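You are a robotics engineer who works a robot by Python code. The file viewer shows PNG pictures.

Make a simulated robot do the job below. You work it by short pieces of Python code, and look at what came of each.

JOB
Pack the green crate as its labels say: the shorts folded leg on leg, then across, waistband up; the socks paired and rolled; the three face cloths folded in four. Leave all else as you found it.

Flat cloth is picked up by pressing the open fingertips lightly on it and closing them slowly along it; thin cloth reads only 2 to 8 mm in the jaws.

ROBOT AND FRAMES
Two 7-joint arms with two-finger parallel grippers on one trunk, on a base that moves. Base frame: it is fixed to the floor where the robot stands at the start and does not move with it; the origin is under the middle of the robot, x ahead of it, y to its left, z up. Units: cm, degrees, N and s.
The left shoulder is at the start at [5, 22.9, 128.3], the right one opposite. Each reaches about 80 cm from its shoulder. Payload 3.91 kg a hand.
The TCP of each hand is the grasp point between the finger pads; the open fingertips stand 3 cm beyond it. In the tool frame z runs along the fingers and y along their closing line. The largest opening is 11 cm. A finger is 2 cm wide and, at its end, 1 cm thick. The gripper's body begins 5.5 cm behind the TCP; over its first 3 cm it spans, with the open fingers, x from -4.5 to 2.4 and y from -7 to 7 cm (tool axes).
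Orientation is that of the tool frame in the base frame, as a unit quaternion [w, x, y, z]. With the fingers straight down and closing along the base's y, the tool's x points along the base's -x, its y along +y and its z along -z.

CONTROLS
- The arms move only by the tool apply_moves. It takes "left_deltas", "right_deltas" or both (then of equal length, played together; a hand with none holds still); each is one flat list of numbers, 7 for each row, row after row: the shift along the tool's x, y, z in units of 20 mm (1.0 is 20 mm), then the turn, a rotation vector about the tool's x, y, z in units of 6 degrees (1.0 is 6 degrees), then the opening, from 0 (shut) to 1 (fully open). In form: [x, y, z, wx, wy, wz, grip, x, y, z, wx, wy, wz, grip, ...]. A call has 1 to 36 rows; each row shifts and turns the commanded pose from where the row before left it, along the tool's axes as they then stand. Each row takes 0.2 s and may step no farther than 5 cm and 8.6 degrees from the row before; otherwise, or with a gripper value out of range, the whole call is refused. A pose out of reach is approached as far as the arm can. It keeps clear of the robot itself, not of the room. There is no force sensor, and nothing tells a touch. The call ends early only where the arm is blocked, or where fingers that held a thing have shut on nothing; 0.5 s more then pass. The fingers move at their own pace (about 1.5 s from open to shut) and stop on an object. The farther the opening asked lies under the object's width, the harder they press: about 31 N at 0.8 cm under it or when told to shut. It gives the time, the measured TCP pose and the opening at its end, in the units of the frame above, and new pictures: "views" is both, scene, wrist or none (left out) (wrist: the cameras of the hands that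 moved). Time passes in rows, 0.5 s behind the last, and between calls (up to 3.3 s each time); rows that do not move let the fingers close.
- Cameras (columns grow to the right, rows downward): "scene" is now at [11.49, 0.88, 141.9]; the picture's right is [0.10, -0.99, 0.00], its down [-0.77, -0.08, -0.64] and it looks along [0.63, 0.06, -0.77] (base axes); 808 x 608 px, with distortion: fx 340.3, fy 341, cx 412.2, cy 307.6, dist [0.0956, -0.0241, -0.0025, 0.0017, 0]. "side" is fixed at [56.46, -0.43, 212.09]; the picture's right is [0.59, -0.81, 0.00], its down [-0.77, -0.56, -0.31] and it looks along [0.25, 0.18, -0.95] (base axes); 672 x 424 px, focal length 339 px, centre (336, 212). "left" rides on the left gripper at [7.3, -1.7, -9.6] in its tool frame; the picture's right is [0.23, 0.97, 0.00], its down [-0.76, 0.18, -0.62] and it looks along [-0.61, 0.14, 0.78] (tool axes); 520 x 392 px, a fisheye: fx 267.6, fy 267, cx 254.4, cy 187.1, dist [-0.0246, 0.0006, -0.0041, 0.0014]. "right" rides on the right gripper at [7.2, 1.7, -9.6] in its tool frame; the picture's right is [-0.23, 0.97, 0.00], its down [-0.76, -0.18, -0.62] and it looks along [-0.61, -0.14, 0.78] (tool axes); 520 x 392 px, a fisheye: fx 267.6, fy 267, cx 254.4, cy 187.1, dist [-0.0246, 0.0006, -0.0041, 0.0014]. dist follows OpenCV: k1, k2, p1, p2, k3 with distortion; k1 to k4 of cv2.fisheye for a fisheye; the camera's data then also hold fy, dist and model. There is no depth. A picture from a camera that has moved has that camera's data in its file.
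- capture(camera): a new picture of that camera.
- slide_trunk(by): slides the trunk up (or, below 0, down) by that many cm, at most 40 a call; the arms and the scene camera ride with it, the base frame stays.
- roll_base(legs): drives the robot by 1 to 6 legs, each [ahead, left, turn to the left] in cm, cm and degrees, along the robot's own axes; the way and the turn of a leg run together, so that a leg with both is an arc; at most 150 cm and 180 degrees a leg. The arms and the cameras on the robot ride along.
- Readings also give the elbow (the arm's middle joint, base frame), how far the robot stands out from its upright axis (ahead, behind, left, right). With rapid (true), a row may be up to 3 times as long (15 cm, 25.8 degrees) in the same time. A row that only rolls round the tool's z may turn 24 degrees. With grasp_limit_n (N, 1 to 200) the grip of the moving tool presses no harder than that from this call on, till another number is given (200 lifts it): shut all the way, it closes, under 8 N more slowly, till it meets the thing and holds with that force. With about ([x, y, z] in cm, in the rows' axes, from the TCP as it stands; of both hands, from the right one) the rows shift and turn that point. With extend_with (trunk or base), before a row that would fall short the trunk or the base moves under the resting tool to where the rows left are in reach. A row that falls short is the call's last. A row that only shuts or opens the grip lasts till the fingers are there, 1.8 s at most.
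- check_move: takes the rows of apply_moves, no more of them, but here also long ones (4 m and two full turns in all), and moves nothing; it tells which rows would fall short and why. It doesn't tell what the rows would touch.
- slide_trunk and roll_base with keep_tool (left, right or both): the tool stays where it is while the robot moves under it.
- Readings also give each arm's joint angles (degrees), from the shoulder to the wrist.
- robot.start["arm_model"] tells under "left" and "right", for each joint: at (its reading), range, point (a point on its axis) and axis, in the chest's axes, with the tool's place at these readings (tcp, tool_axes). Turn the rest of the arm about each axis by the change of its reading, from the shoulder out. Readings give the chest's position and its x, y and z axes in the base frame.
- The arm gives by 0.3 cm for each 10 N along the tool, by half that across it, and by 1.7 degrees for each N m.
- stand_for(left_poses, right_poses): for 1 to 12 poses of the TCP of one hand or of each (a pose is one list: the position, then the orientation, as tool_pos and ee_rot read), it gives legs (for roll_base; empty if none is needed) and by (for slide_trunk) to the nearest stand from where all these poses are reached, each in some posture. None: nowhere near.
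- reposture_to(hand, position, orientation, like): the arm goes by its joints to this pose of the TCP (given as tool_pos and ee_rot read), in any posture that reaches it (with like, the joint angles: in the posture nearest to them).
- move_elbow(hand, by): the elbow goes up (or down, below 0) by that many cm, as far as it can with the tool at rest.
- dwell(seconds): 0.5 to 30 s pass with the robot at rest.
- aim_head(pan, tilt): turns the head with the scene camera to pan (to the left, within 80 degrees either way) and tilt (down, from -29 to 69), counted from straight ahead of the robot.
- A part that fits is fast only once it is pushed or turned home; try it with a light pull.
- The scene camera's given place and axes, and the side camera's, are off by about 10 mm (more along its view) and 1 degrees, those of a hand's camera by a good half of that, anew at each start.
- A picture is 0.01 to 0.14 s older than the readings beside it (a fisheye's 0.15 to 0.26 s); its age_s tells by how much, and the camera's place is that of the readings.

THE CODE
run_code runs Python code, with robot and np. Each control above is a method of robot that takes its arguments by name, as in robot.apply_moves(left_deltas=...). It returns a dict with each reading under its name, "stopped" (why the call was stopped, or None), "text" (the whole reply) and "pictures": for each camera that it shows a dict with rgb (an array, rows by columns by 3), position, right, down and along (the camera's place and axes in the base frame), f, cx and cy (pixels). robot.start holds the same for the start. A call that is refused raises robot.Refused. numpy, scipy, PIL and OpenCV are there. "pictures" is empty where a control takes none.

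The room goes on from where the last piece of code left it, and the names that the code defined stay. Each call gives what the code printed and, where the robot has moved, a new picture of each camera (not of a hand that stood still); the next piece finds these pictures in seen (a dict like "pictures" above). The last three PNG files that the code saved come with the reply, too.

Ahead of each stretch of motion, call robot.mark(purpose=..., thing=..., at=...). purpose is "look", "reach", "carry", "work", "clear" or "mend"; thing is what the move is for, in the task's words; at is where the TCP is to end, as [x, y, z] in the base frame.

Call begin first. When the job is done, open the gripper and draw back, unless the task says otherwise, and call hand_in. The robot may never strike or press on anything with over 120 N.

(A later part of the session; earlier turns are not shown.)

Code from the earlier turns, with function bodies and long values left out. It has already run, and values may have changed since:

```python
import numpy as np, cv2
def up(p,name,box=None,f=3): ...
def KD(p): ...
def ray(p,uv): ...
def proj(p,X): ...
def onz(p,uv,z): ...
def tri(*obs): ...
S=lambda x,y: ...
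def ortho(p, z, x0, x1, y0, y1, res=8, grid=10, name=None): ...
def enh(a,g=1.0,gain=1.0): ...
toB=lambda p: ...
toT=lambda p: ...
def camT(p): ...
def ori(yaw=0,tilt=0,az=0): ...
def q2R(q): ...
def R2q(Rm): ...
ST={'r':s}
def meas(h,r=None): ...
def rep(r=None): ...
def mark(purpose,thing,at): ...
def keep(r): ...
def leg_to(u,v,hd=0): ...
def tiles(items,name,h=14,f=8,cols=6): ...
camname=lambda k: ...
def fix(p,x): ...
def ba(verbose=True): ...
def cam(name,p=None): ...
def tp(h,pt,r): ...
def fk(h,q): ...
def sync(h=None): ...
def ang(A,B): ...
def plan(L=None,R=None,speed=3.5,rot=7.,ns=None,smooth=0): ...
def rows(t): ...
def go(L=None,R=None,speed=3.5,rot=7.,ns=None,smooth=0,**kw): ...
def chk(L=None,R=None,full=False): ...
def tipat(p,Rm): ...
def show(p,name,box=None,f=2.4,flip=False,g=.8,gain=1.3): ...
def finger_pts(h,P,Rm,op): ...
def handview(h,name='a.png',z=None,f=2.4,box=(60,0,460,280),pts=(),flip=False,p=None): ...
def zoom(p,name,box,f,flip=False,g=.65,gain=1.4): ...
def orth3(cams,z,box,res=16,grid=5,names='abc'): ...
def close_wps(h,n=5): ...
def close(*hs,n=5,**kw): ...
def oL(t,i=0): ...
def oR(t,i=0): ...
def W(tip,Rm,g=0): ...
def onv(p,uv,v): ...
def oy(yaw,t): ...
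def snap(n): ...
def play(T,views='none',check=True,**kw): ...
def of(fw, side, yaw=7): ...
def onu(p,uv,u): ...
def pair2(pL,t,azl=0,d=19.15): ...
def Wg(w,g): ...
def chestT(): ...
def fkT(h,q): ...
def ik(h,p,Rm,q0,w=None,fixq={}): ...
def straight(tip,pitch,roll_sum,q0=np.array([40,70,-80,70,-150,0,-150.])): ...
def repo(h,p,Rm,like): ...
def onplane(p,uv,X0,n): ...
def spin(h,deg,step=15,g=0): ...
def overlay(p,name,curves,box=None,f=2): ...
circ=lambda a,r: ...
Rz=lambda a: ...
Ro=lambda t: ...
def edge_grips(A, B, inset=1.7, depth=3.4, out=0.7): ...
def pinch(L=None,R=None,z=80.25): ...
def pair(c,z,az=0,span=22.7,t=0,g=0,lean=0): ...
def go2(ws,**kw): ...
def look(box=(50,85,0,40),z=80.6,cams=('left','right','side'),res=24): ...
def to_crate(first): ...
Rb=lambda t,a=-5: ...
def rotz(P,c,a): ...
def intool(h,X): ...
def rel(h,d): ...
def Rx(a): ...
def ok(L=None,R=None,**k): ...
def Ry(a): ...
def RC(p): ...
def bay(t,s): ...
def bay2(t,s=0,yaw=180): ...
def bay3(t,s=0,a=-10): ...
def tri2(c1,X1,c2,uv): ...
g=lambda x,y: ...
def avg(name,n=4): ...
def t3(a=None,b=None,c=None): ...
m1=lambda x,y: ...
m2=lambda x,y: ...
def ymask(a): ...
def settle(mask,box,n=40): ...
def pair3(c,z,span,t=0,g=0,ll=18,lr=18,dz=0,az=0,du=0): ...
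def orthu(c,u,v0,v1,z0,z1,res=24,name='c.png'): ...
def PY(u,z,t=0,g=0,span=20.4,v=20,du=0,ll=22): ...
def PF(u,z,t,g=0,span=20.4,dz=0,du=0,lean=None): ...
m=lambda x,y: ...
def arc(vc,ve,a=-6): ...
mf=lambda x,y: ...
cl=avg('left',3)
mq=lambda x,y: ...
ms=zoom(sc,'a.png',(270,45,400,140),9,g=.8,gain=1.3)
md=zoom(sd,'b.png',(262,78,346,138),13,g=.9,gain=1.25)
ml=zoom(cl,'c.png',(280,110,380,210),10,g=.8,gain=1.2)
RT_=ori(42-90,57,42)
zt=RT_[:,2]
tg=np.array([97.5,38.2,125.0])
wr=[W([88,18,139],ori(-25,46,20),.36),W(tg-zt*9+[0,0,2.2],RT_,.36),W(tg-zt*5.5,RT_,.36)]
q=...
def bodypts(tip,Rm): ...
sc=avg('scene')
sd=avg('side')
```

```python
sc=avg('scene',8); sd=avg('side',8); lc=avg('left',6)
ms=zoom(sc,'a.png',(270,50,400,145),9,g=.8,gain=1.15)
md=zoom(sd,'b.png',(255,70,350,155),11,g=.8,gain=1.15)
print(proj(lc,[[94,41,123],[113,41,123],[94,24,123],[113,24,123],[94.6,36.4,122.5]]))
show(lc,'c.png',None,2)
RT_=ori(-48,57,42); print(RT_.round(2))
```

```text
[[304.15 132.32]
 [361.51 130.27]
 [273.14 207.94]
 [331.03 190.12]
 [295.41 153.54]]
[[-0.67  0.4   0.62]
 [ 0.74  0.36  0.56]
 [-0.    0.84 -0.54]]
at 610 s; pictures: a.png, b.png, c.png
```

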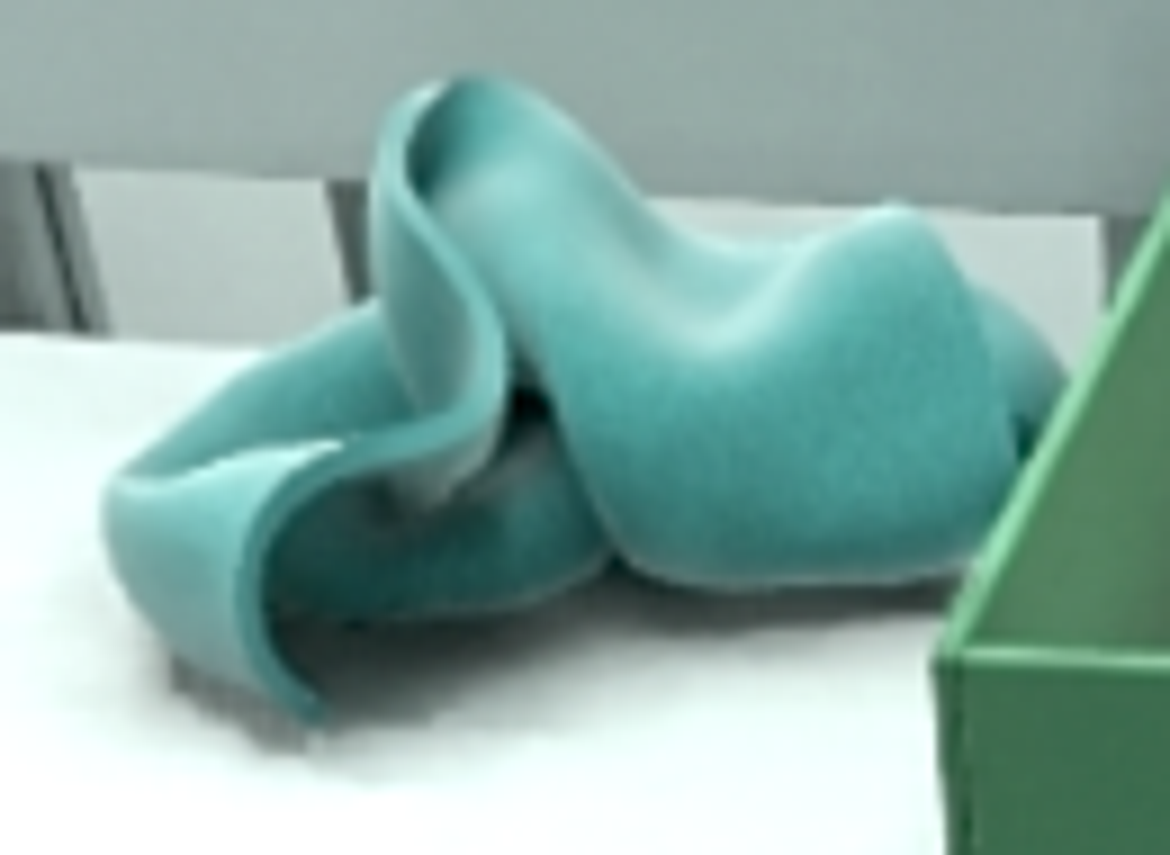

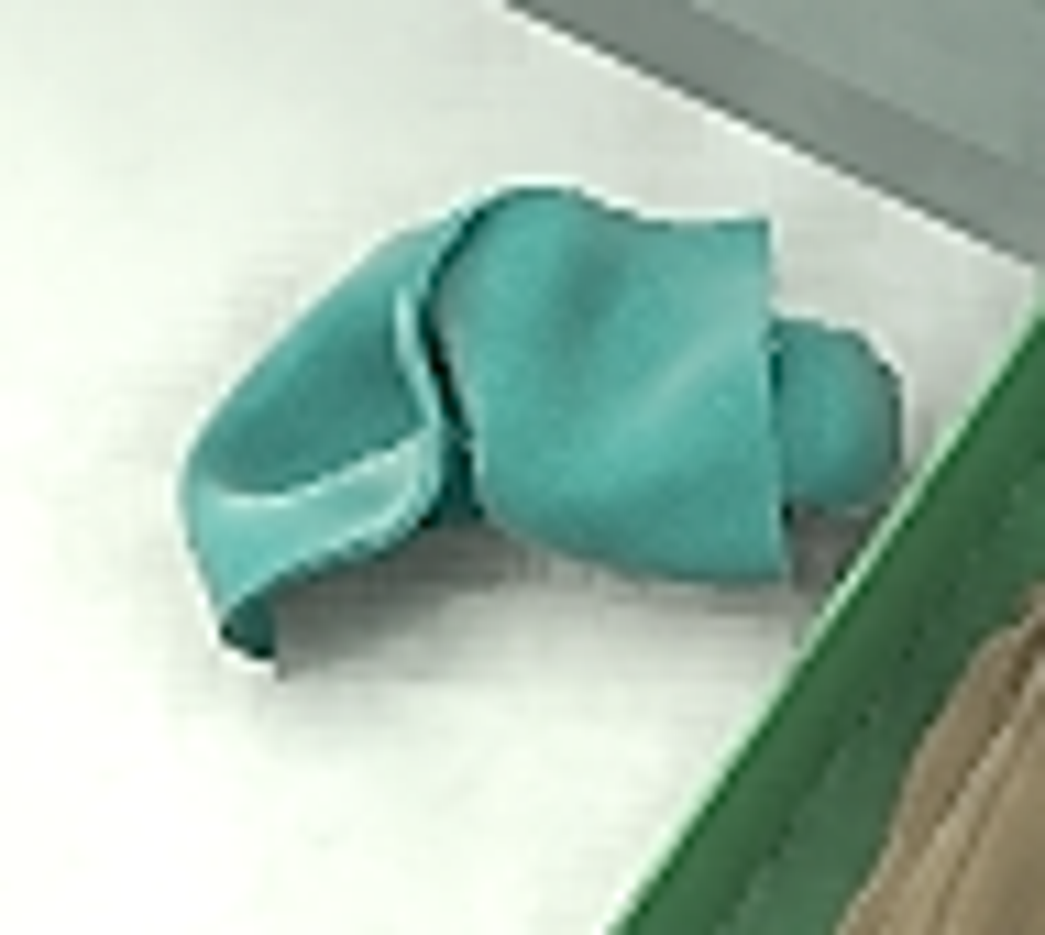

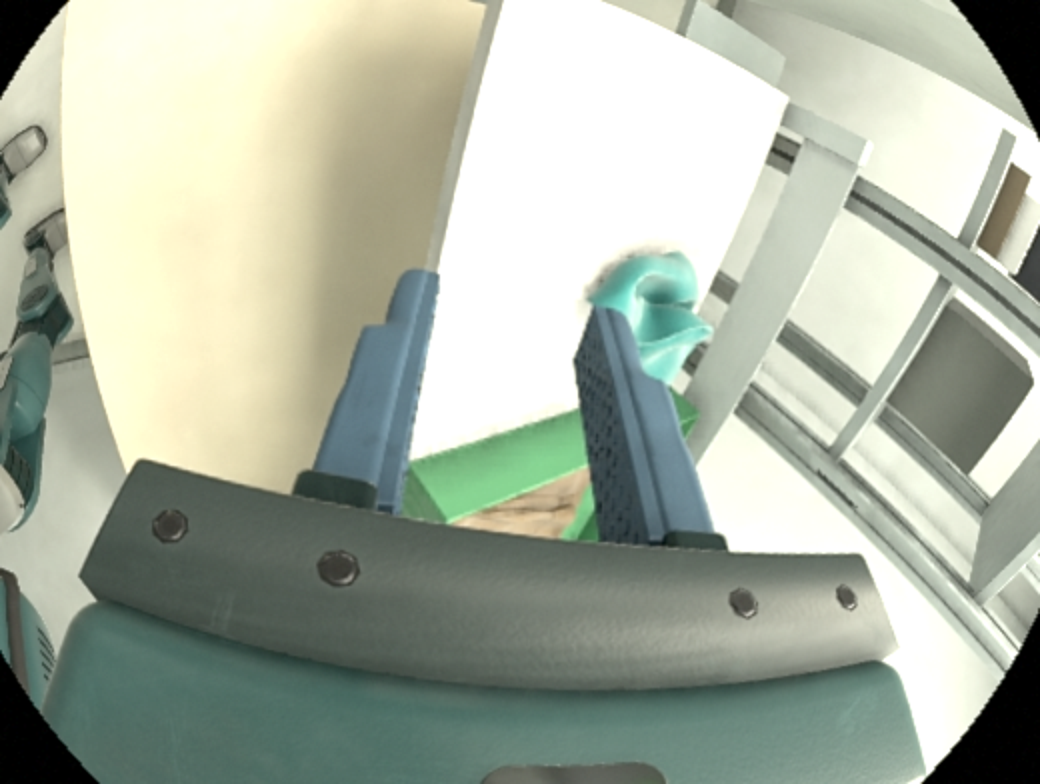

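```python
def boxclear(tip,Rm):
    # dense body sample vs crate solid (u>=79.5, v<=23.7, z<=128.8) and shelf top
    P=np.array([np.array(tip)+Rm@[x,y,z] for x in(-2.5,0,2.5) for y in np.linspace(-7,7,5) for z in np.linspace(-8.5,-13.5,6)]+[np.array(tip)+Rm@[4.6*np.cos(a),4.6*np.sin(a),z] for a in np.linspace(0,6.28,13) for z in np.linspace(-13,-28,10)])
    d=np.c_[np.maximum(79.5-P[:,0],0),np.maximum(P[:,1]-23.7,0),np.maximum(P[:,2]-128.8,0)]
    return np.linalg.norm(d,axis=1).min().round(1),(P[:,2].min()-122.3).round(1)
tg=np.array([97.4,38.2,125.])
for az,t in((42,57),(37,57),(35,55),(32,55)):
    Rm=ori(az-90,t,az); zt=Rm[:,2]
    print(az,t,[boxclear(tg-zt*s+[0,0,h],Rm) for s,h in((9,2.2),(7,1),(5.5,0),(3,0),(0,0))])
print(tri((sc,ms(315,715)),(sd,md(277,672))))
print(tri((sc,ms(250,590)),(sd,md(222,622))))
print(tri((sc,ms(470,415)),(sd,md(430,500))))
print(tri((sc,ms(110,500)),(sd,md(190,485))))
print(tri((sc,ms(230,470)),(sd,md(280,500))))
orth3([sd,sc],125.5,(88,116,20,46),res=36,grid=2)
```

```text
42 57 [(np.float64(2.1), np.float64(8.6)), (np.float64(0.9), np.float64(6.3)), (np.float64(0.1), np.float64(4.5)), (np.float64(0.8), np.float64(3.1)), (np.float64(2.5), np.float64(1.5))]
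37 57 [(np.float64(2.5), np.float64(8.6)), (np.float64(1.6), np.float64(6.3)), (np.float64(0.9), np.float64(4.5)), (np.float64(1.9), np.float64(3.1)), (np.float64(3.4), np.float64(1.5))]
35 55 [(np.float64(3.3), np.float64(9.2)), (np.float64(2.4), np.float64(6.9)), (np.float64(1.8), np.float64(5.0)), (np.float64(2.4), np.float64(3.6)), (np.float64(3.8), np.float64(1.8))]
32 55 [(np.float64(3.8), np.float64(9.2)), (np.float64(3.0), np.float64(6.9)), (np.float64(2.4), np.float64(5.0)), (np.float64(3.1), np.float64(3.6)), (np.float64(4.4), np.float64(1.8))]
(array([ 94.66,  36.56, 122.48]), [array([1.3, 0.4]), array([-0.6, -0.2])])
(array([ 94.33,  37.38, 124.56]), [array([-0.6, -0.2]), array([0.3, 0.1])])
(array([ 99.8 ,  34.52, 125.69]), [array([1.8, 0.6]), array([-0.9, -0.4])])
(array([ 97.28,  40.65, 124.8 ]), [array([0.9, 0.3]), array([-0.4, -0.1])])
(array([ 97.95,  38.36, 125.13]), [array([2.4, 0.8]), array([-1.2, -0.4])])
at 610 s; pictures: a.png, b.png
```

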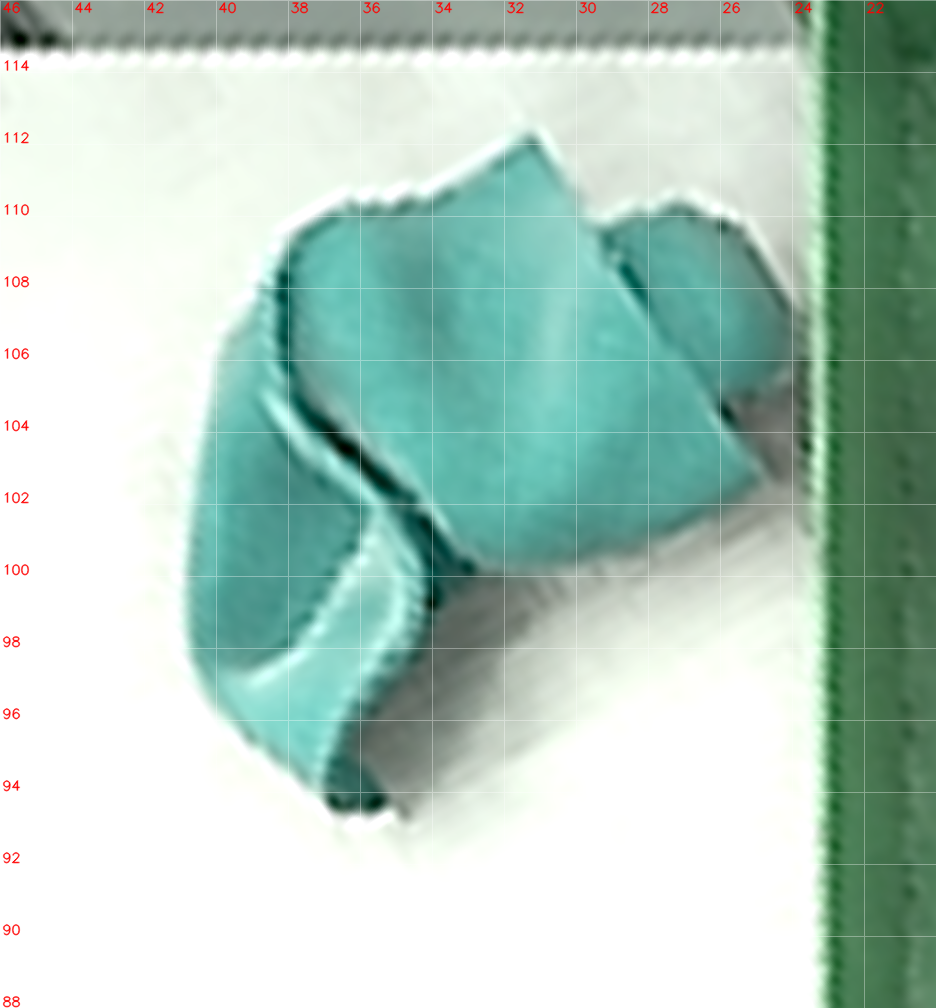

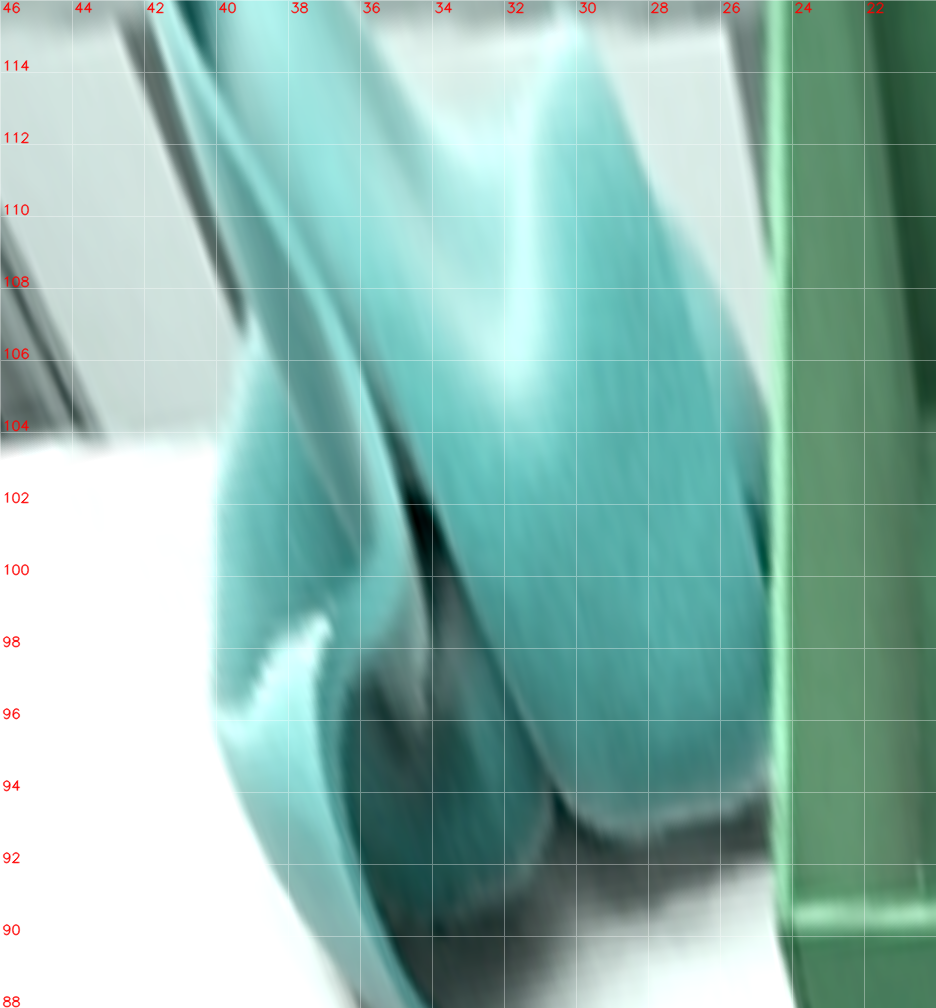

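```python
E=np.array([[94.66,36.56,122.48],[94.2,37.25,123.5],[94.25,37.3,124.8],[94.8,36.8,125.6],[95.8,36.1,126],[99.7,34.4,125.8],[97.28,40.65,124.8],[97.95,38.36,125.13],[96.3,39.6,122.6]])
for az,t,ro in((35,57,0),(35,57,30),(33,58,35),(30,60,40),(30,60,50)):
    Rm=ori(az-90,t,az)@Rz(-ro); zt=Rm[:,2]
    tg=np.array([94.7,36.9,125.3])+zt*2.8 if ro else np.array([97.4,38.2,125])
    print(az,t,ro,'tg',tg.round(1),[tuple(map(float,boxclear(tg-zt*s+[0,0,h],Rm))) for s,h in((9,2.2),(7,1),(5.5,0),(3,0),(0,0))])
    print(((E-tg)@Rm).round(1).tolist())
    print('low finger z',[round((tg+Rm@[x,-2.6,0])[2],1) for x in(-1,1)],'cam',(tg+Rm@[7.2,1.7,-12.6]).round(1))
    print(ok(R=[W([88,18,139],ori(-25,46,20),.36),W(tg-zt*9+[0,0,2.2],Rm,.36),W(tg-zt*5.5,Rm,.36),W(tg,Rm,.36)]))
```

```text
35 57 0 tg [ 97.4  38.2 125. ] [(2.8, 8.6), (2.0, 6.3), (1.3, 4.5), (2.3, 3.1), (3.8, 1.5)]
[[0.2, -3.8, -1.3], [1.1, -3.0, -1.8], [1.1, -1.9, -2.5], [0.3, -1.1, -2.8], [-0.8, -0.5, -2.7], [-4.4, 0.5, -0.7], [2.1, 0.5, 1.2], [-0.2, 0.4, 0.4], [1.8, -2.1, 1.2]]
low finger z [np.float64(122.8), np.float64(122.8)] cam [ 85.4  38.6 133.3]
(True, 'every row is in reach')
35 57 30 tg [ 96.6  38.2 123.8] [(2.1, 7.1), (1.0, 4.8), (0.3, 3.0), (0.5, 1.6), (1.9, -0.0)]
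[[1.0, -2.3, -1.5], [1.3, -1.1, -2.0], [0.8, -0.1, -2.6], [-0.3, 0.2, -2.9], [-1.5, 0.1, -2.8], [-5.2, -0.8, -0.8], [0.4, 2.4, 1.0], [-1.5, 1.2, 0.2], [1.5, 0.0, 1.1]]
low finger z [np.float64(122.3), np.float64(121.5)] cam [ 83.   37.3 128.9]
(True, 'every row is in reach')
33 58 35 tg [ 96.7  38.2 123.8] [(2.1, 6.9), (1.2, 4.7), (0.5, 2.9), (0.6, 1.5), (1.9, -0.1)]
[[1.2, -2.2, -1.5], [1.4, -1.0, -2.0], [0.8, -0.1, -2.7], [-0.3, 0.1, -2.9], [-1.5, -0.0, -2.8], [-5.1, -1.2, -0.7], [0.4, 2.5, 1.0], [-1.4, 1.1, 0.3], [1.6, 0.1, 1.0]]
low finger z [np.float64(122.5), np.float64(121.5)] cam [ 82.8  37.3 128.2]
(True, 'every row is in reach')
30 60 40 tg [ 96.8  38.1 123.9] [(2.1, 6.5), (1.3, 4.3), (0.7, 2.6), (0.8, 1.3), (2.1, -0.2)]
[[1.4, -2.1, -1.6], [1.5, -0.9, -2.1], [0.8, -0.0, -2.7], [-0.3, 0.1, -2.9], [-1.5, -0.1, -2.7], [-4.8, -1.5, -0.4], [0.5, 2.5, 1.0], [-1.3, 1.0, 0.4], [1.8, 0.2, 0.9]]
low finger z [np.float64(122.7), np.float64(121.6)] cam [ 82.6  37.5 127.3]
(True, 'every row is in reach')
30 60 50 tg [ 96.8  38.1 123.9] [(1.8, 7.0), (1.0, 4.8), (0.8, 3.0), (1.2, 1.8), (1.9, 0.3)]
[[1.8, -1.8, -1.6], [1.6, -0.7, -2.1], [0.8, 0.1, -2.7], [-0.3, 0.1, -2.9], [-1.5, -0.4, -2.7], [-4.5, -2.3, -0.4], [0.0, 2.5, 1.0], [-1.5, 0.8, 0.4], [1.7, 0.6, 0.9]]
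low finger z [np.float64(123.1), np.float64(121.8)] cam [ 82.5  36.7 126.4]
(True, 'every row is in reach')
at 610 s; pictures: scene, side
```

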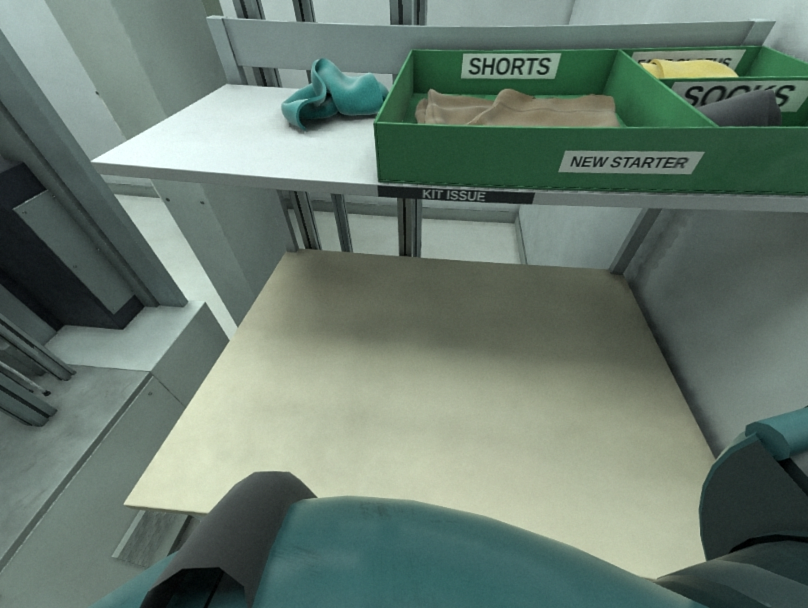

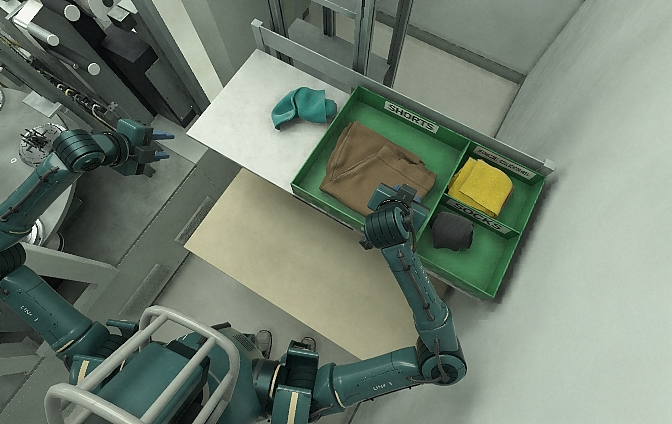

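```python
RT_=ori(34-90,56,34)@Rz(-12); zt=RT_[:,2]; tg=np.array([97.4,37.9,124.7])
print([tuple(map(float,boxclear(tg-zt*s+[0,0,h],RT_))) for s,h in((9,2.5),(7,1.3),(5.5,.6),(3,0),(0,0))])
print(((E-tg)@RT_).round(1).tolist(), [round((tg+RT_@[x,-2.7,0])[2],1) for x in(-1,1)])
wr=[W([88,16,140],ori(-25,46,18),.33),W(tg-zt*9+[0,0,3],RT_,.32),W(tg-zt*6+[0,0,1],RT_,.32)]
print(ok(R=wr,smooth=1))
mark('reach','teal face cloth',tipat(tg,RT_))
r=go(R=wr,smooth=1,speed=[4,3.5,2]); rep()
ph=handview('right','a.png',pts=list(E),box=(100,20,440,260),f=3.2)
sd=avg('side'); md=zoom(sd,'b.png',(235,70,370,200),7,g=.8,gain=1.15)
sc=avg('scene'); ms=zoom(sc,'c.png',(250,30,450,190),5.5,g=.8,gain=1.15)
```

```text
[(3.1, 8.6), (1.8, 6.3), (1.3, 4.7), (1.3, 2.7), (2.7, 1.0)]
[[1.1, -3.4, -1.3], [1.8, -2.4, -1.8], [1.6, -1.3, -2.5], [0.7, -0.7, -2.8], [-0.5, -0.3, -2.7], [-4.3, -0.0, -0.7], [2.1, 1.4, 1.1], [-0.1, 0.8, 0.4], [2.3, -1.3, 1.2]] [np.float64(122.7), np.float64(122.3)]
(True, 'every row is in reach')
left tcp [ 68.2   49.54 141.4 ] tip [ 69.91  49.61 138.94] z [ 0.57  0.02 -0.82] y [0.82 0.04 0.57] open 3.97 elb [ 31.  58. 146.] q [ 137.   41. -105.   85.  110.  -77.  -66.]
right tcp [ 91.05  33.75 130.89] tip [ 93.11  35.13 129.22] z [ 0.69  0.46 -0.56] y [0.34 0.48 0.81] open 3.65 elb [ 69.  -3. 137.] q [106.  17. -91.  70.  62. -58. 130.]
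t 613.1 chest [ 26.4  11.2 128.4] head 22.7 out [72.0, 30.0, 48.0, 36.0]
at 613 s; pictures: scene, right, side, a.png, b.png, c.png
```

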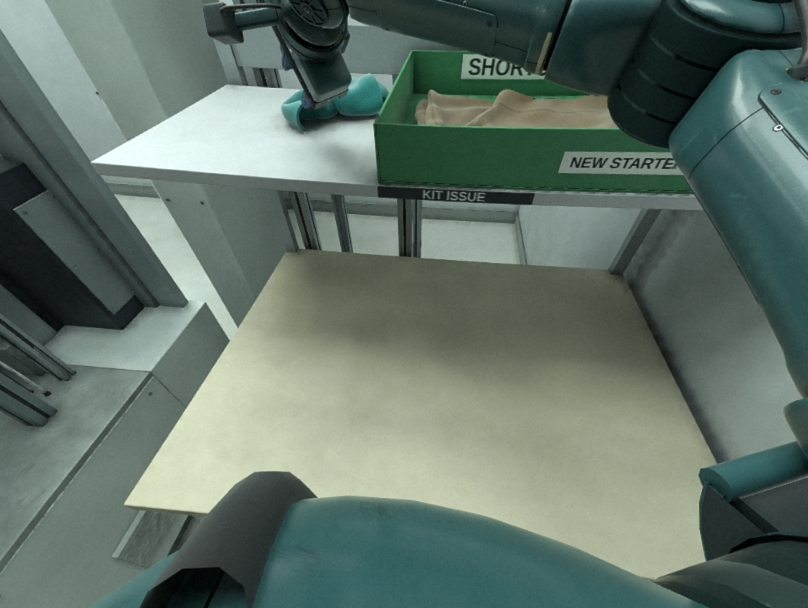

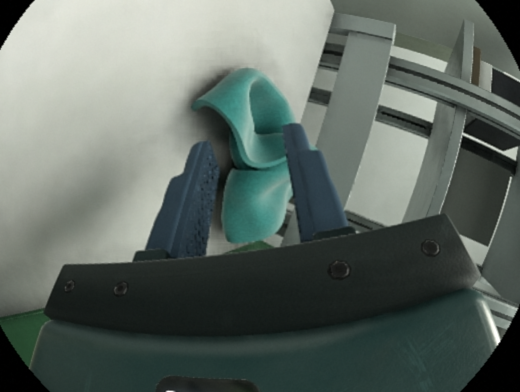

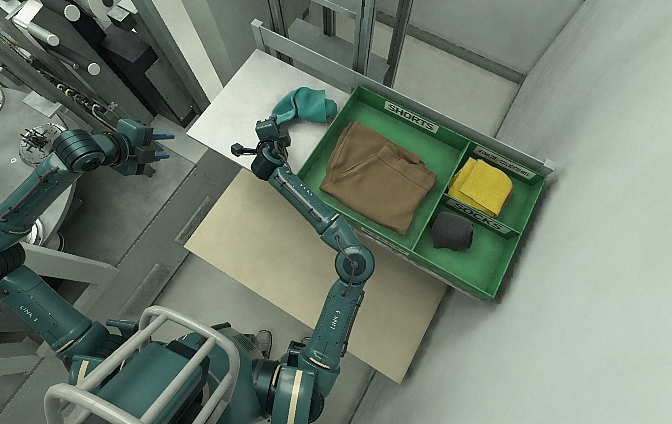

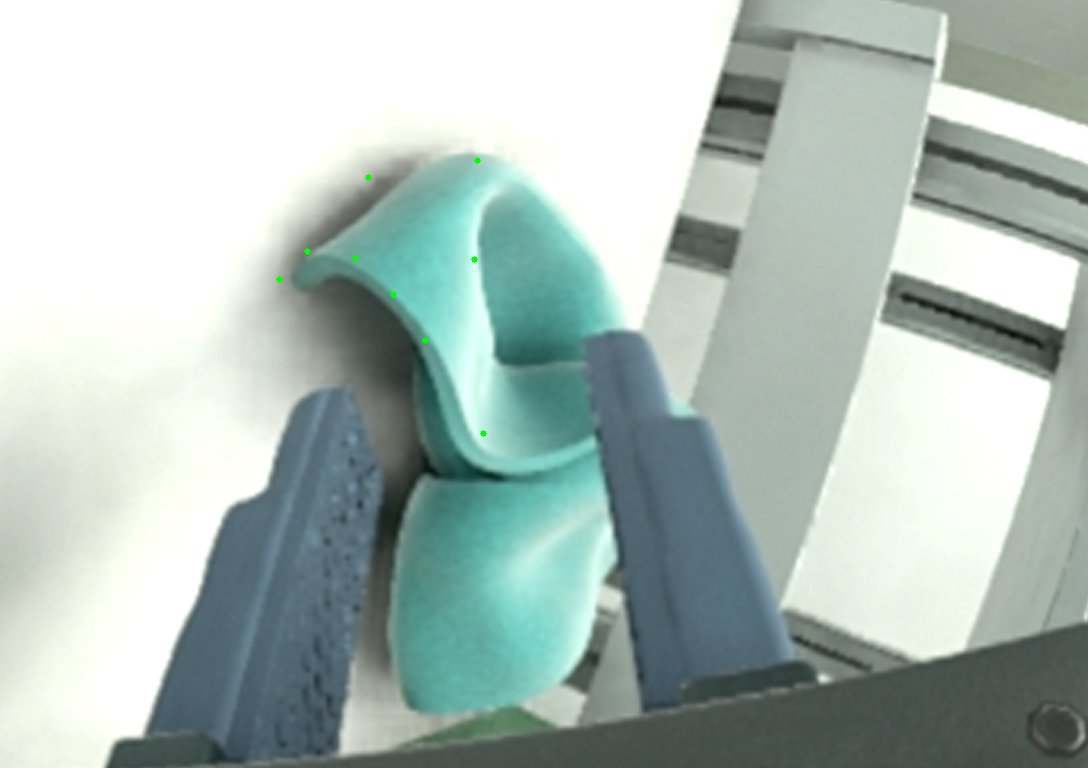

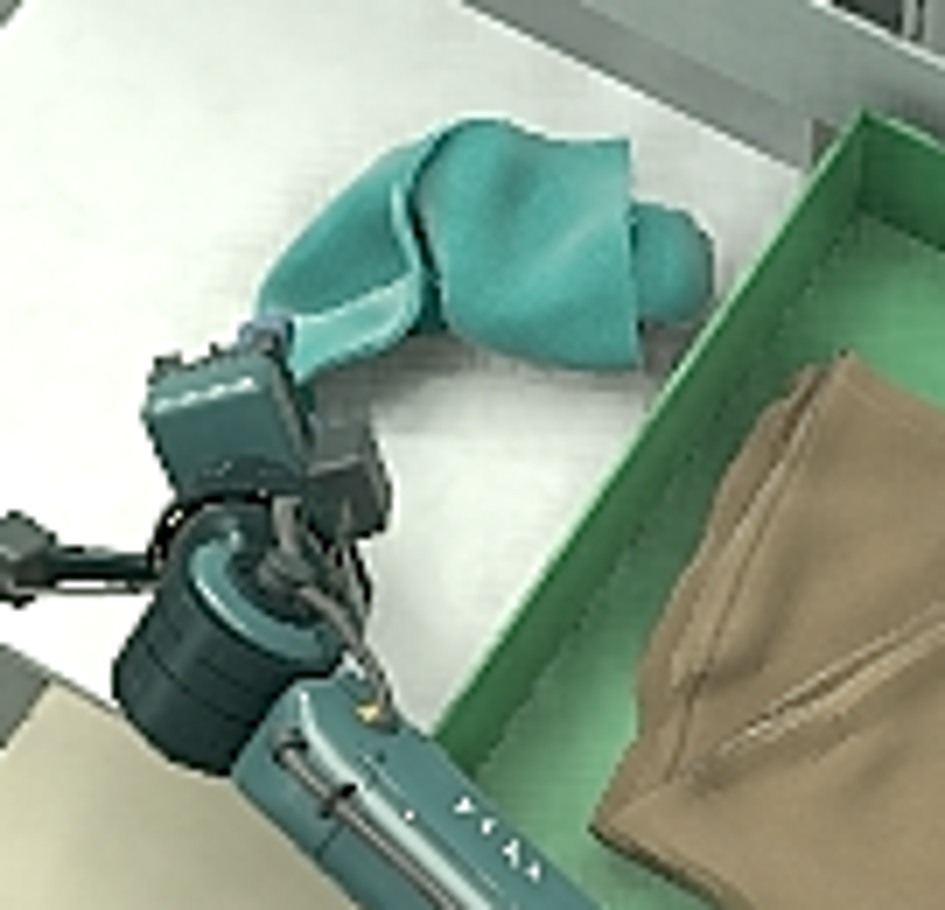

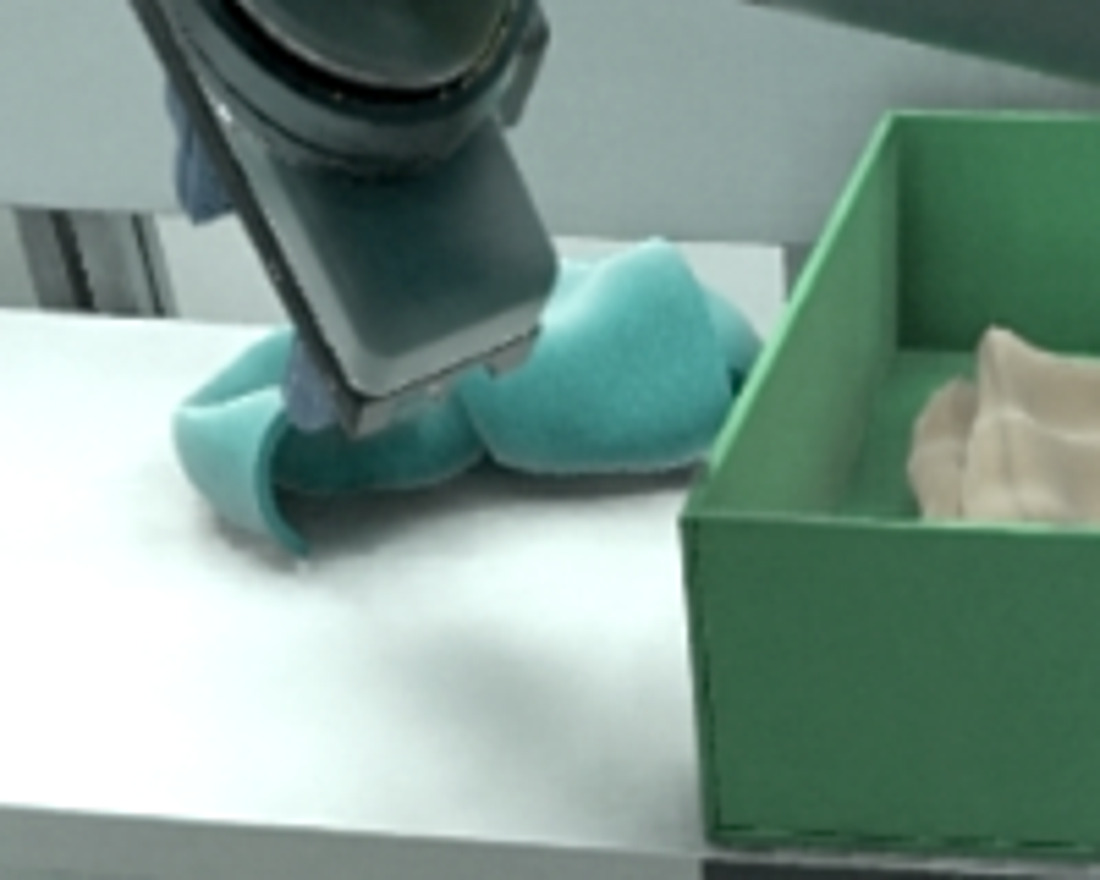

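```python
tg=np.array([97.5,37.95,125.05])
print(((E-tg)@RT_).round(1).tolist(), [round((tg+RT_@[x,-2.83,0])[2],1) for x in(-1,1)])
r=go(R=[W(tg-zt*4.2,RT_,.32),W(tg,RT_,.32)],speed=[1.5,1.2]); rep()
ph=handview('right','a.png',box=(100,20,440,260),f=3.2)
sc=avg('scene'); ms=zoom(sc,'c.png',(250,30,450,190),5.5,g=.8,gain=1.15)
```

```text
[[1.2, -3.7, -1.2], [1.9, -2.7, -1.7], [1.6, -1.6, -2.4], [0.8, -1.0, -2.7], [-0.4, -0.7, -2.6], [-4.2, -0.3, -0.6], [2.2, 1.0, 1.2], [0.0, 0.4, 0.5], [2.4, -1.6, 1.3]] [np.float64(122.9), np.float64(122.6)]
left tcp [ 68.23  49.55 141.39] tip [ 69.94  49.62 138.93] z [ 0.57  0.02 -0.82] y [0.82 0.04 0.57] open 3.97 elb [ 31.  58. 146.] q [ 137.   41. -105.   85.  110.  -77.  -66.]
right tcp [ 95.33  36.62 126.83] tip [ 97.39  38.01 125.15] z [ 0.69  0.46 -0.56] y [0.34 0.48 0.81] open 3.65 elb [ 69.   1. 134.] q [100.   9. -91.  53.  62. -51. 123.]
t 614.7 chest [ 26.4  11.2 128.4] head 22.7 out [78.0, 30.0, 48.0, 32.0]
at 615 s; pictures: scene, right, side, a.png, c.png
```

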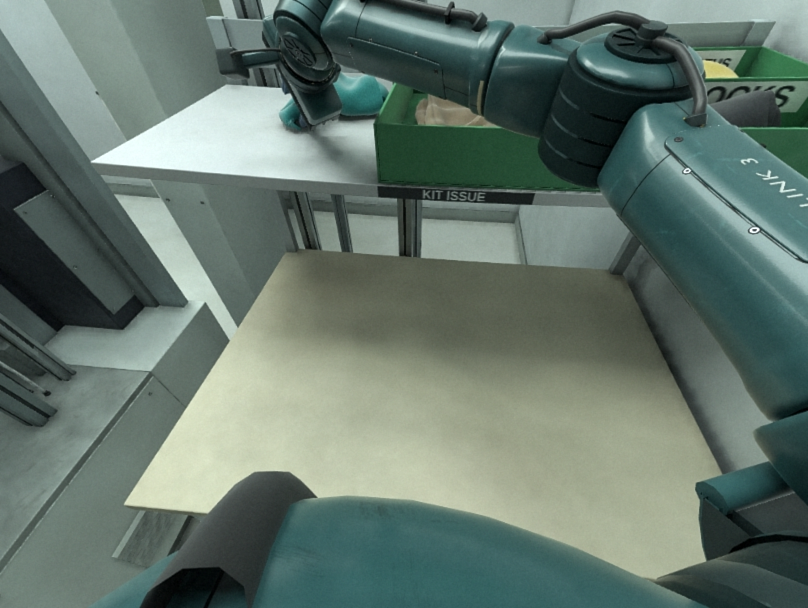

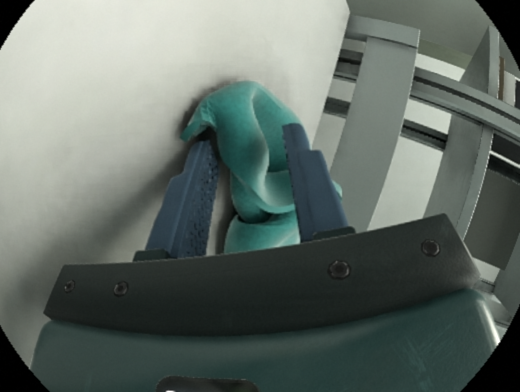

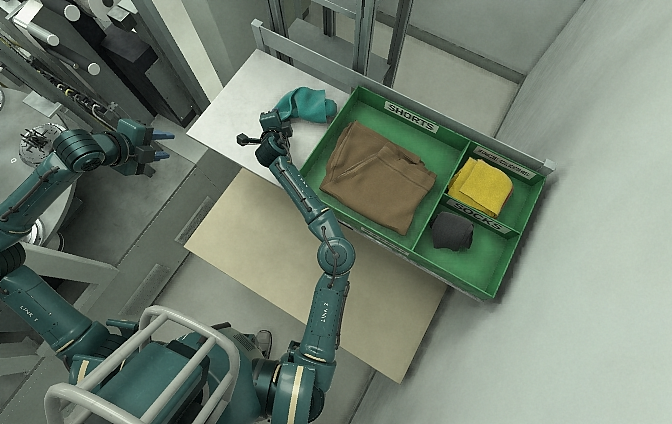

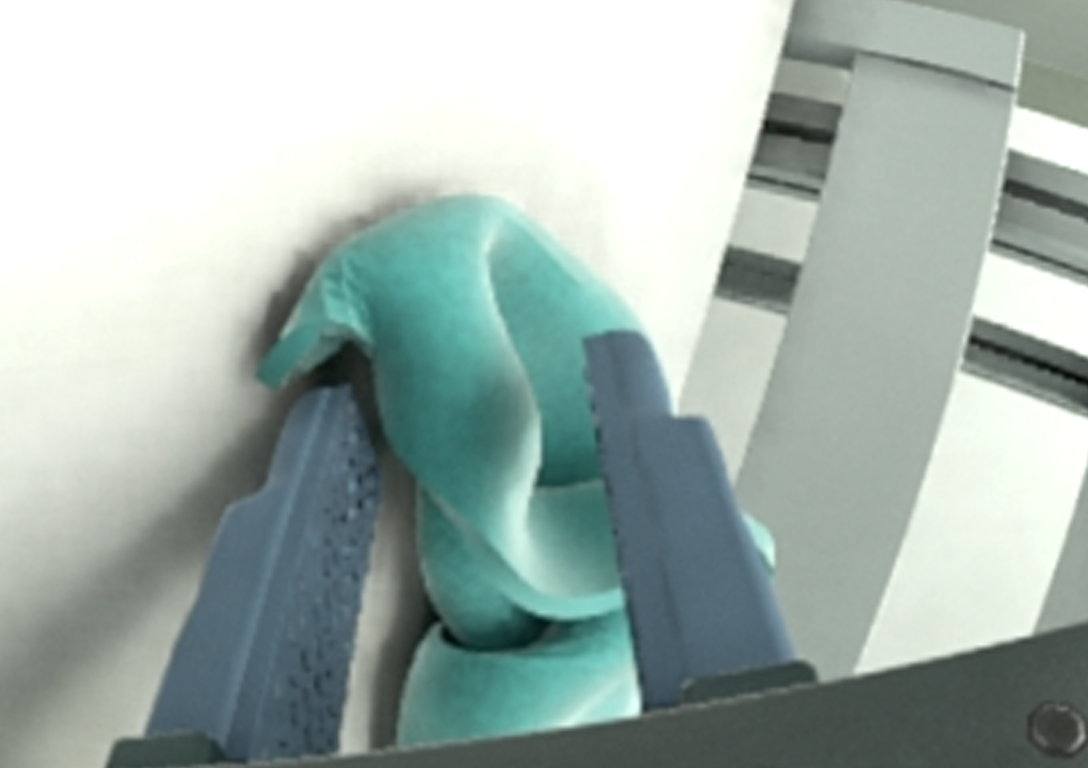

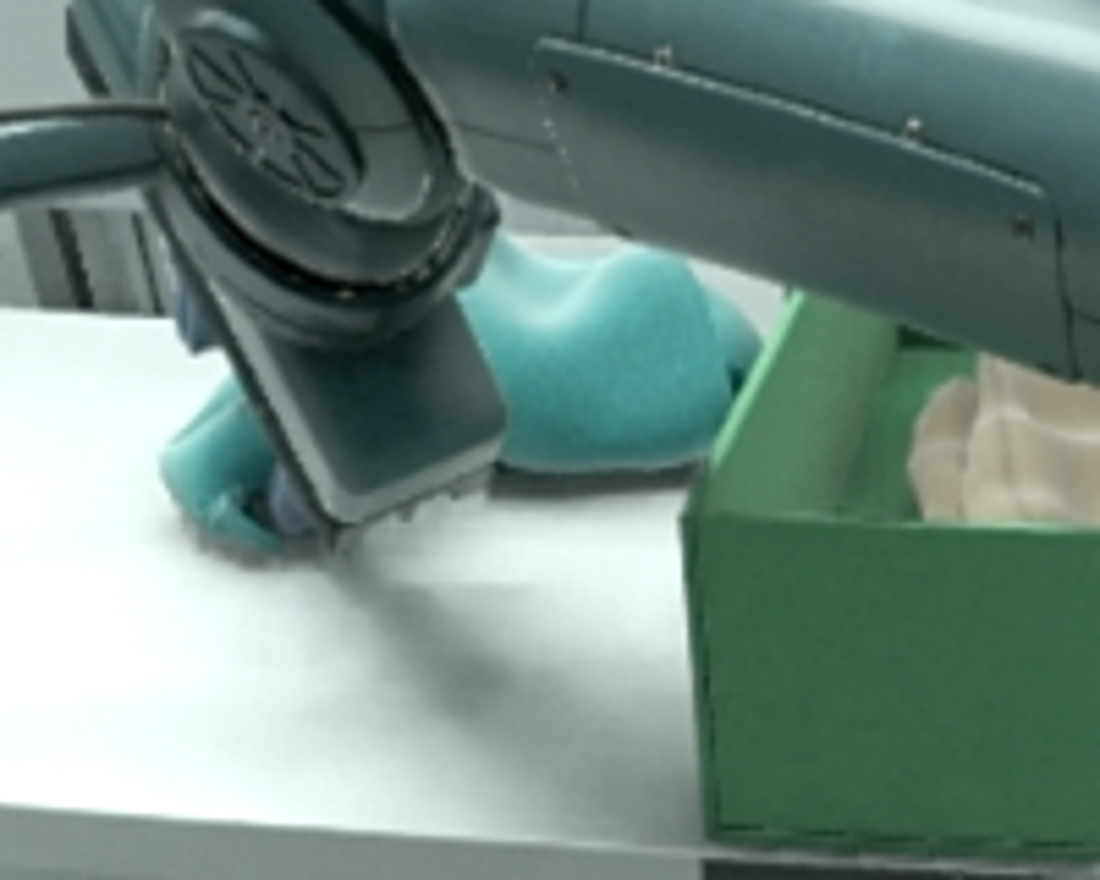

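```python
ph=avg('right',8); sc=avg('scene',8); sd=avg('side',8)
mh=zoom(ph,'a.png',(165,60,325,230),6,g=.7,gain=1.2)
ms=zoom(sc,'b.png',(270,90,330,145),16,g=.7,gain=1.15)
md=zoom(sd,'c.png',(255,80,320,145),14,g=.7,gain=1.15)
P,Rm=meas('right')
for q in finger_pts('right',P,Rm,3.65): print(np.round(q,1).tolist(),proj(ph,q).round(0).tolist(),proj(sc,q).round(0).tolist())
```

```text
[[96.1, 37.9, 123.5], [97.4, 36.4, 123.8], [97.1, 35.9, 123.0], [95.8, 37.4, 122.7]] [[209.0, 138.0], [220.0, 169.0], [203.0, 172.0], [191.0, 142.0]] [[299.0, 119.0], [310.0, 114.0], [314.0, 121.0], [303.0, 125.0]]
[[97.4, 39.6, 126.5], [98.7, 38.1, 126.8], [99.0, 38.6, 127.6], [97.7, 40.1, 127.3]] [[279.0, 123.0], [286.0, 156.0], [304.0, 153.0], [299.0, 120.0]] [[286.0, 94.0], [298.0, 89.0], [294.0, 82.0], [282.0, 87.0]]
at 615 s; pictures: a.png, b.png, c.png
```

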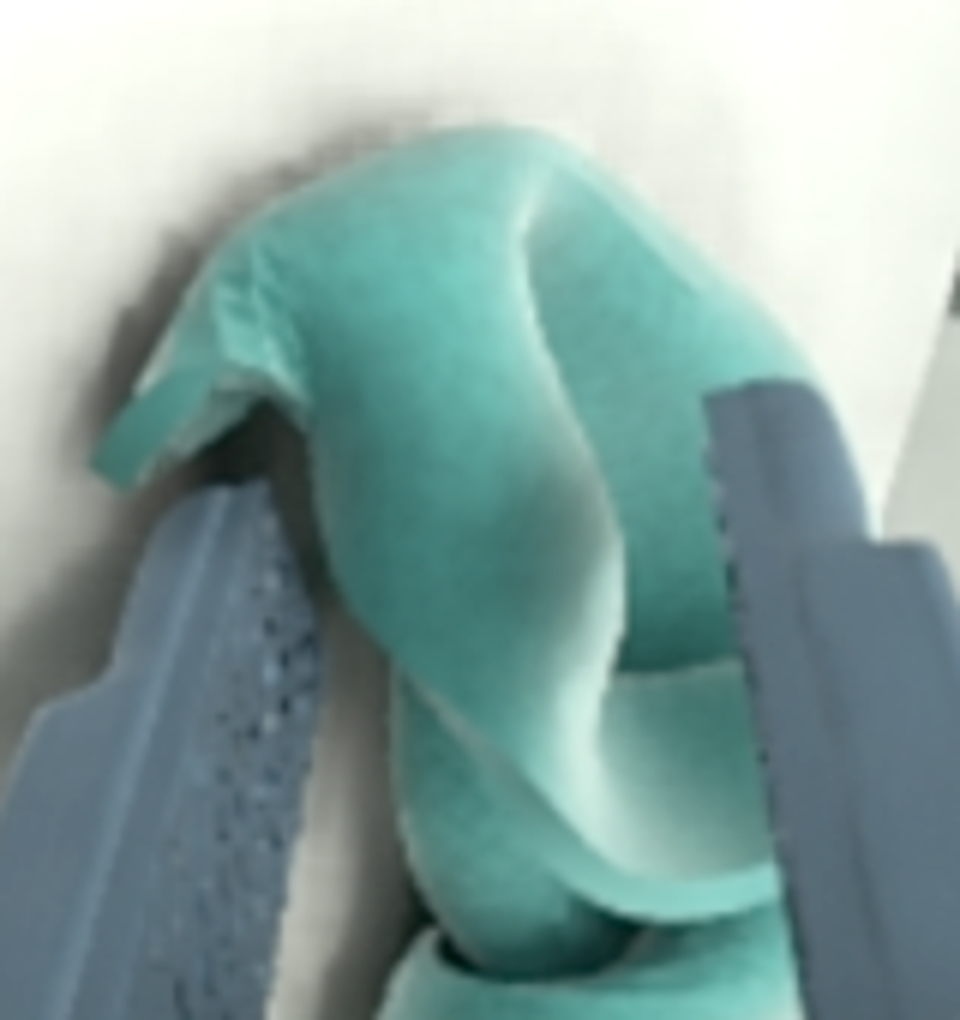

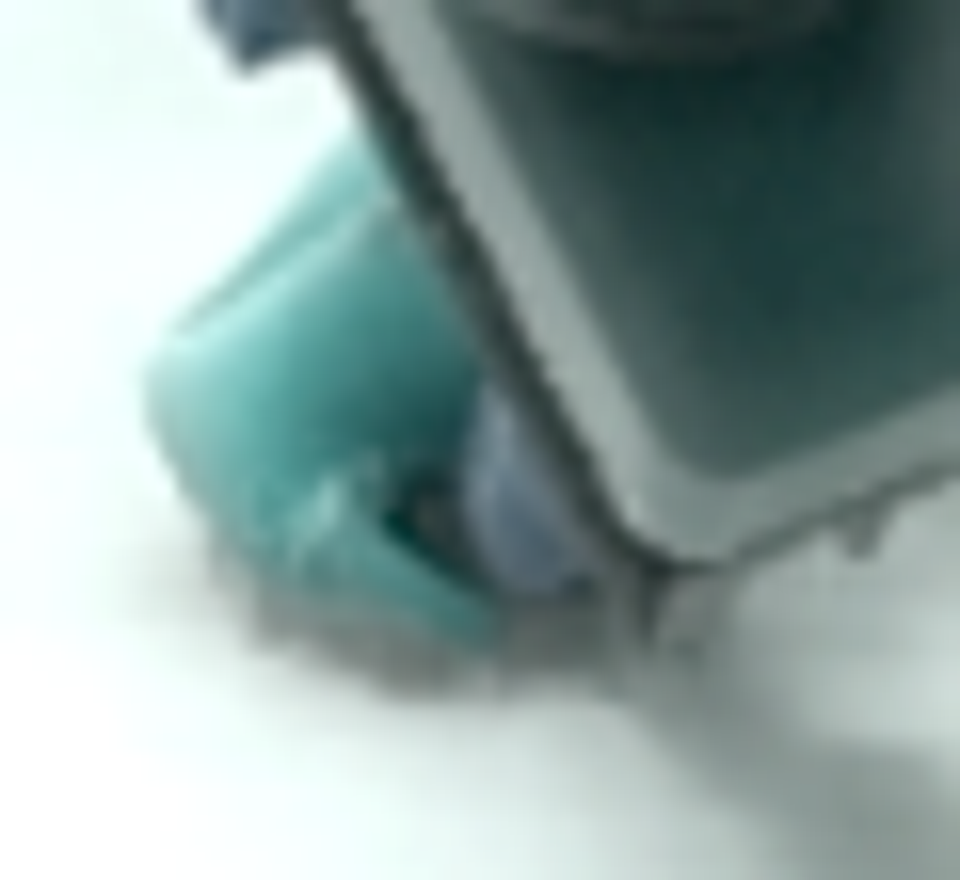

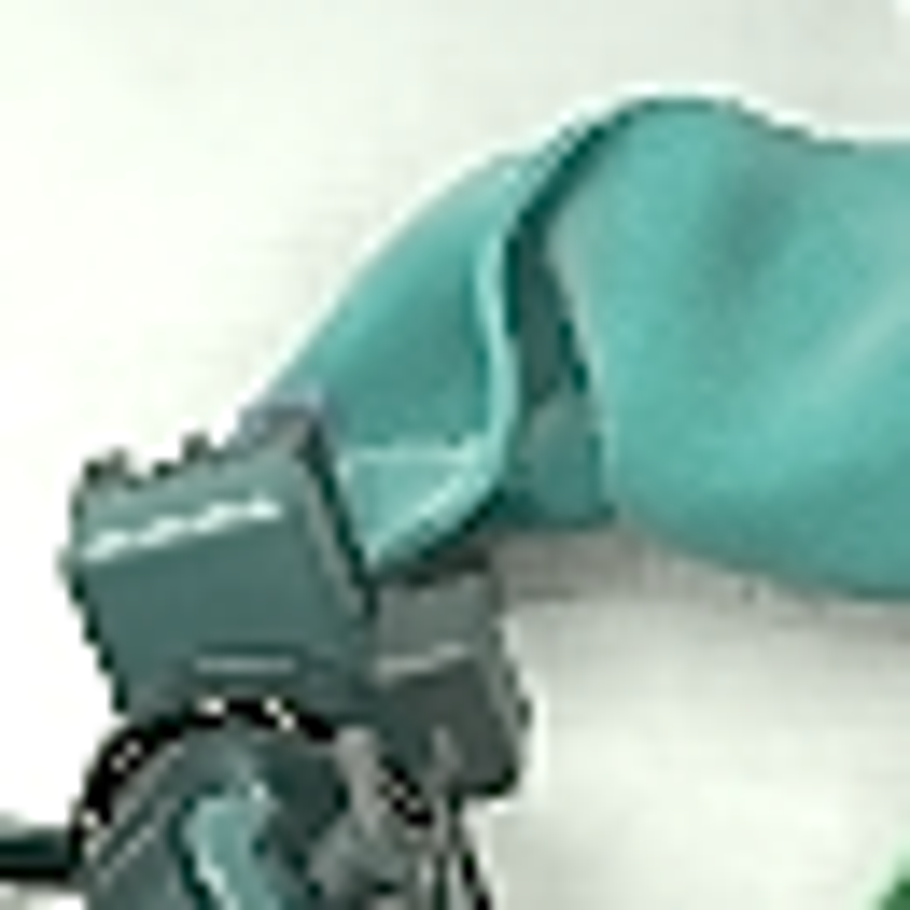

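```python
for n,a,b in(('corner',(108,478),(485,640)),('kink',(232,355),(335,500)),('kink low',(215,275),(295,560)),('edge',(305,400),(385,500)),('crease L',(545,170),(175,345)),('crease mid',(590,470),(340,245))):
    X,e=tri((ph,mh(*a)),(sc,ms(*b))); print(n,X,e,intool('right',X))
X,e=tri((ph,mh(640,900)),(sd,md(495,480))); print('bend',X,e,intool('right',X))
X,e=tri((ph,mh(450,730)),(sd,md(385,572))); print('edge2',X,e,intool('right',X))
X,e=tri((ph,mh(600,700)),(sd,md(420,458))); print('crease end',X,e,intool('right',X))
for a in((320,520),(345,610),(390,655)):
    print([onz(ph,mh(*a),z).round(1).tolist() for z in(122.5,123.5,124.5)])
```

```text
corner [ 95.12  37.6  122.45] [array([-2.1, -3.2]), array([ 0.8, -1. ])] [ 1.6  -3.16 -0.24]
kink [ 95.    38.82 123.6 ] [array([-1.3, -2.1]), array([ 0.5, -0.6])] [ 2.4  -1.69 -0.4 ]
kink low [ 95.2   39.46 122.97] [array([-1.2, -2.4]), array([ 0.6, -0.6])] [ 2.85 -1.83  0.39]
edge [ 96.21  38.74 123.34] [array([-2.9, -4.2]), array([ 1. , -1.4])] [ 1.61 -1.53  0.54]
crease L [ 98.04  41.48 123.92] [array([-1.4, -2.5]), array([ 0.7, -0.8])] [2.38 0.87 2.74]
crease mid [ 97.06  38.88 125.53] [array([-6.9, -6.2]), array([ 1. , -3.1])] [ 0.8   0.61 -0.04]
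bend [ 99.12  34.96 126.73] [array([-1. ,  0.6]), array([-0.1, -0.2])] [-3.66  0.42 -1.11]
edge2 [ 96.6   36.24 125.66] [array([-1.5,  0.8]), array([-0.1, -0.3])] [-0.91 -0.7  -1.65]
crease end [ 99.02  36.79 125.9 ] [array([ 2.3, -1.4]), array([0.3, 0.5])] [-2.09  0.58  0.13]
[[98.4, 37.5, 122.5], [97.1, 37.6, 123.5], [95.7, 37.7, 124.5]]
[[99.3, 36.6, 122.5], [97.9, 36.8, 123.5], [96.4, 37.0, 124.5]]
[[100.4, 36.1, 122.5], [98.8, 36.4, 123.5], [97.3, 36.6, 124.5]]
at 615 s; pictures: none, as the robot has not moved
```

```python
tg2=tg+RT_@[-.5,.2,.5]
print(tg2,[round((tg2+RT_@[x,-2.6,0])[2],1) for x in(-1,1)])
r=go(R=[W(tg2,RT_,.24),W(tg2+RT_@[0,.2,.3],RT_,.1),W(tg2+RT_@[0,.2,.3],RT_,0)],ns=[2,3,3]); rep()
ph=avg('right',4); sc=avg('scene',4)
mh=zoom(ph,'a.png',(165,60,345,240),5.5,g=.7,gain=1.2)
ms=zoom(sc,'b.png',(270,80,340,145),14,g=.7,gain=1.15)
```

```text
[ 98.23  37.9  125.02] [np.float64(123.1), np.float64(122.7)]
left tcp [ 68.23  49.55 141.39] tip [ 69.94  49.62 138.93] z [ 0.57  0.02 -0.82] y [0.82 0.04 0.57] open 3.97 elb [ 31.  58. 146.] q [ 137.   41. -105.   85.  110.  -77.  -66.]
right tcp [ 96.36  36.78 126.9 ] tip [ 98.42  38.18 125.23] z [ 0.69  0.46 -0.56] y [0.34 0.47 0.81] open 0.29 elb [ 69.   2. 134.] q [100.   7. -90.  49.  63. -50. 119.]
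t 617.0 chest [ 26.4  11.2 128.4] head 22.7 out [78.0, 30.0, 48.0, 31.0]
at 617 s; pictures: scene, right, side, a.png, b.png
```

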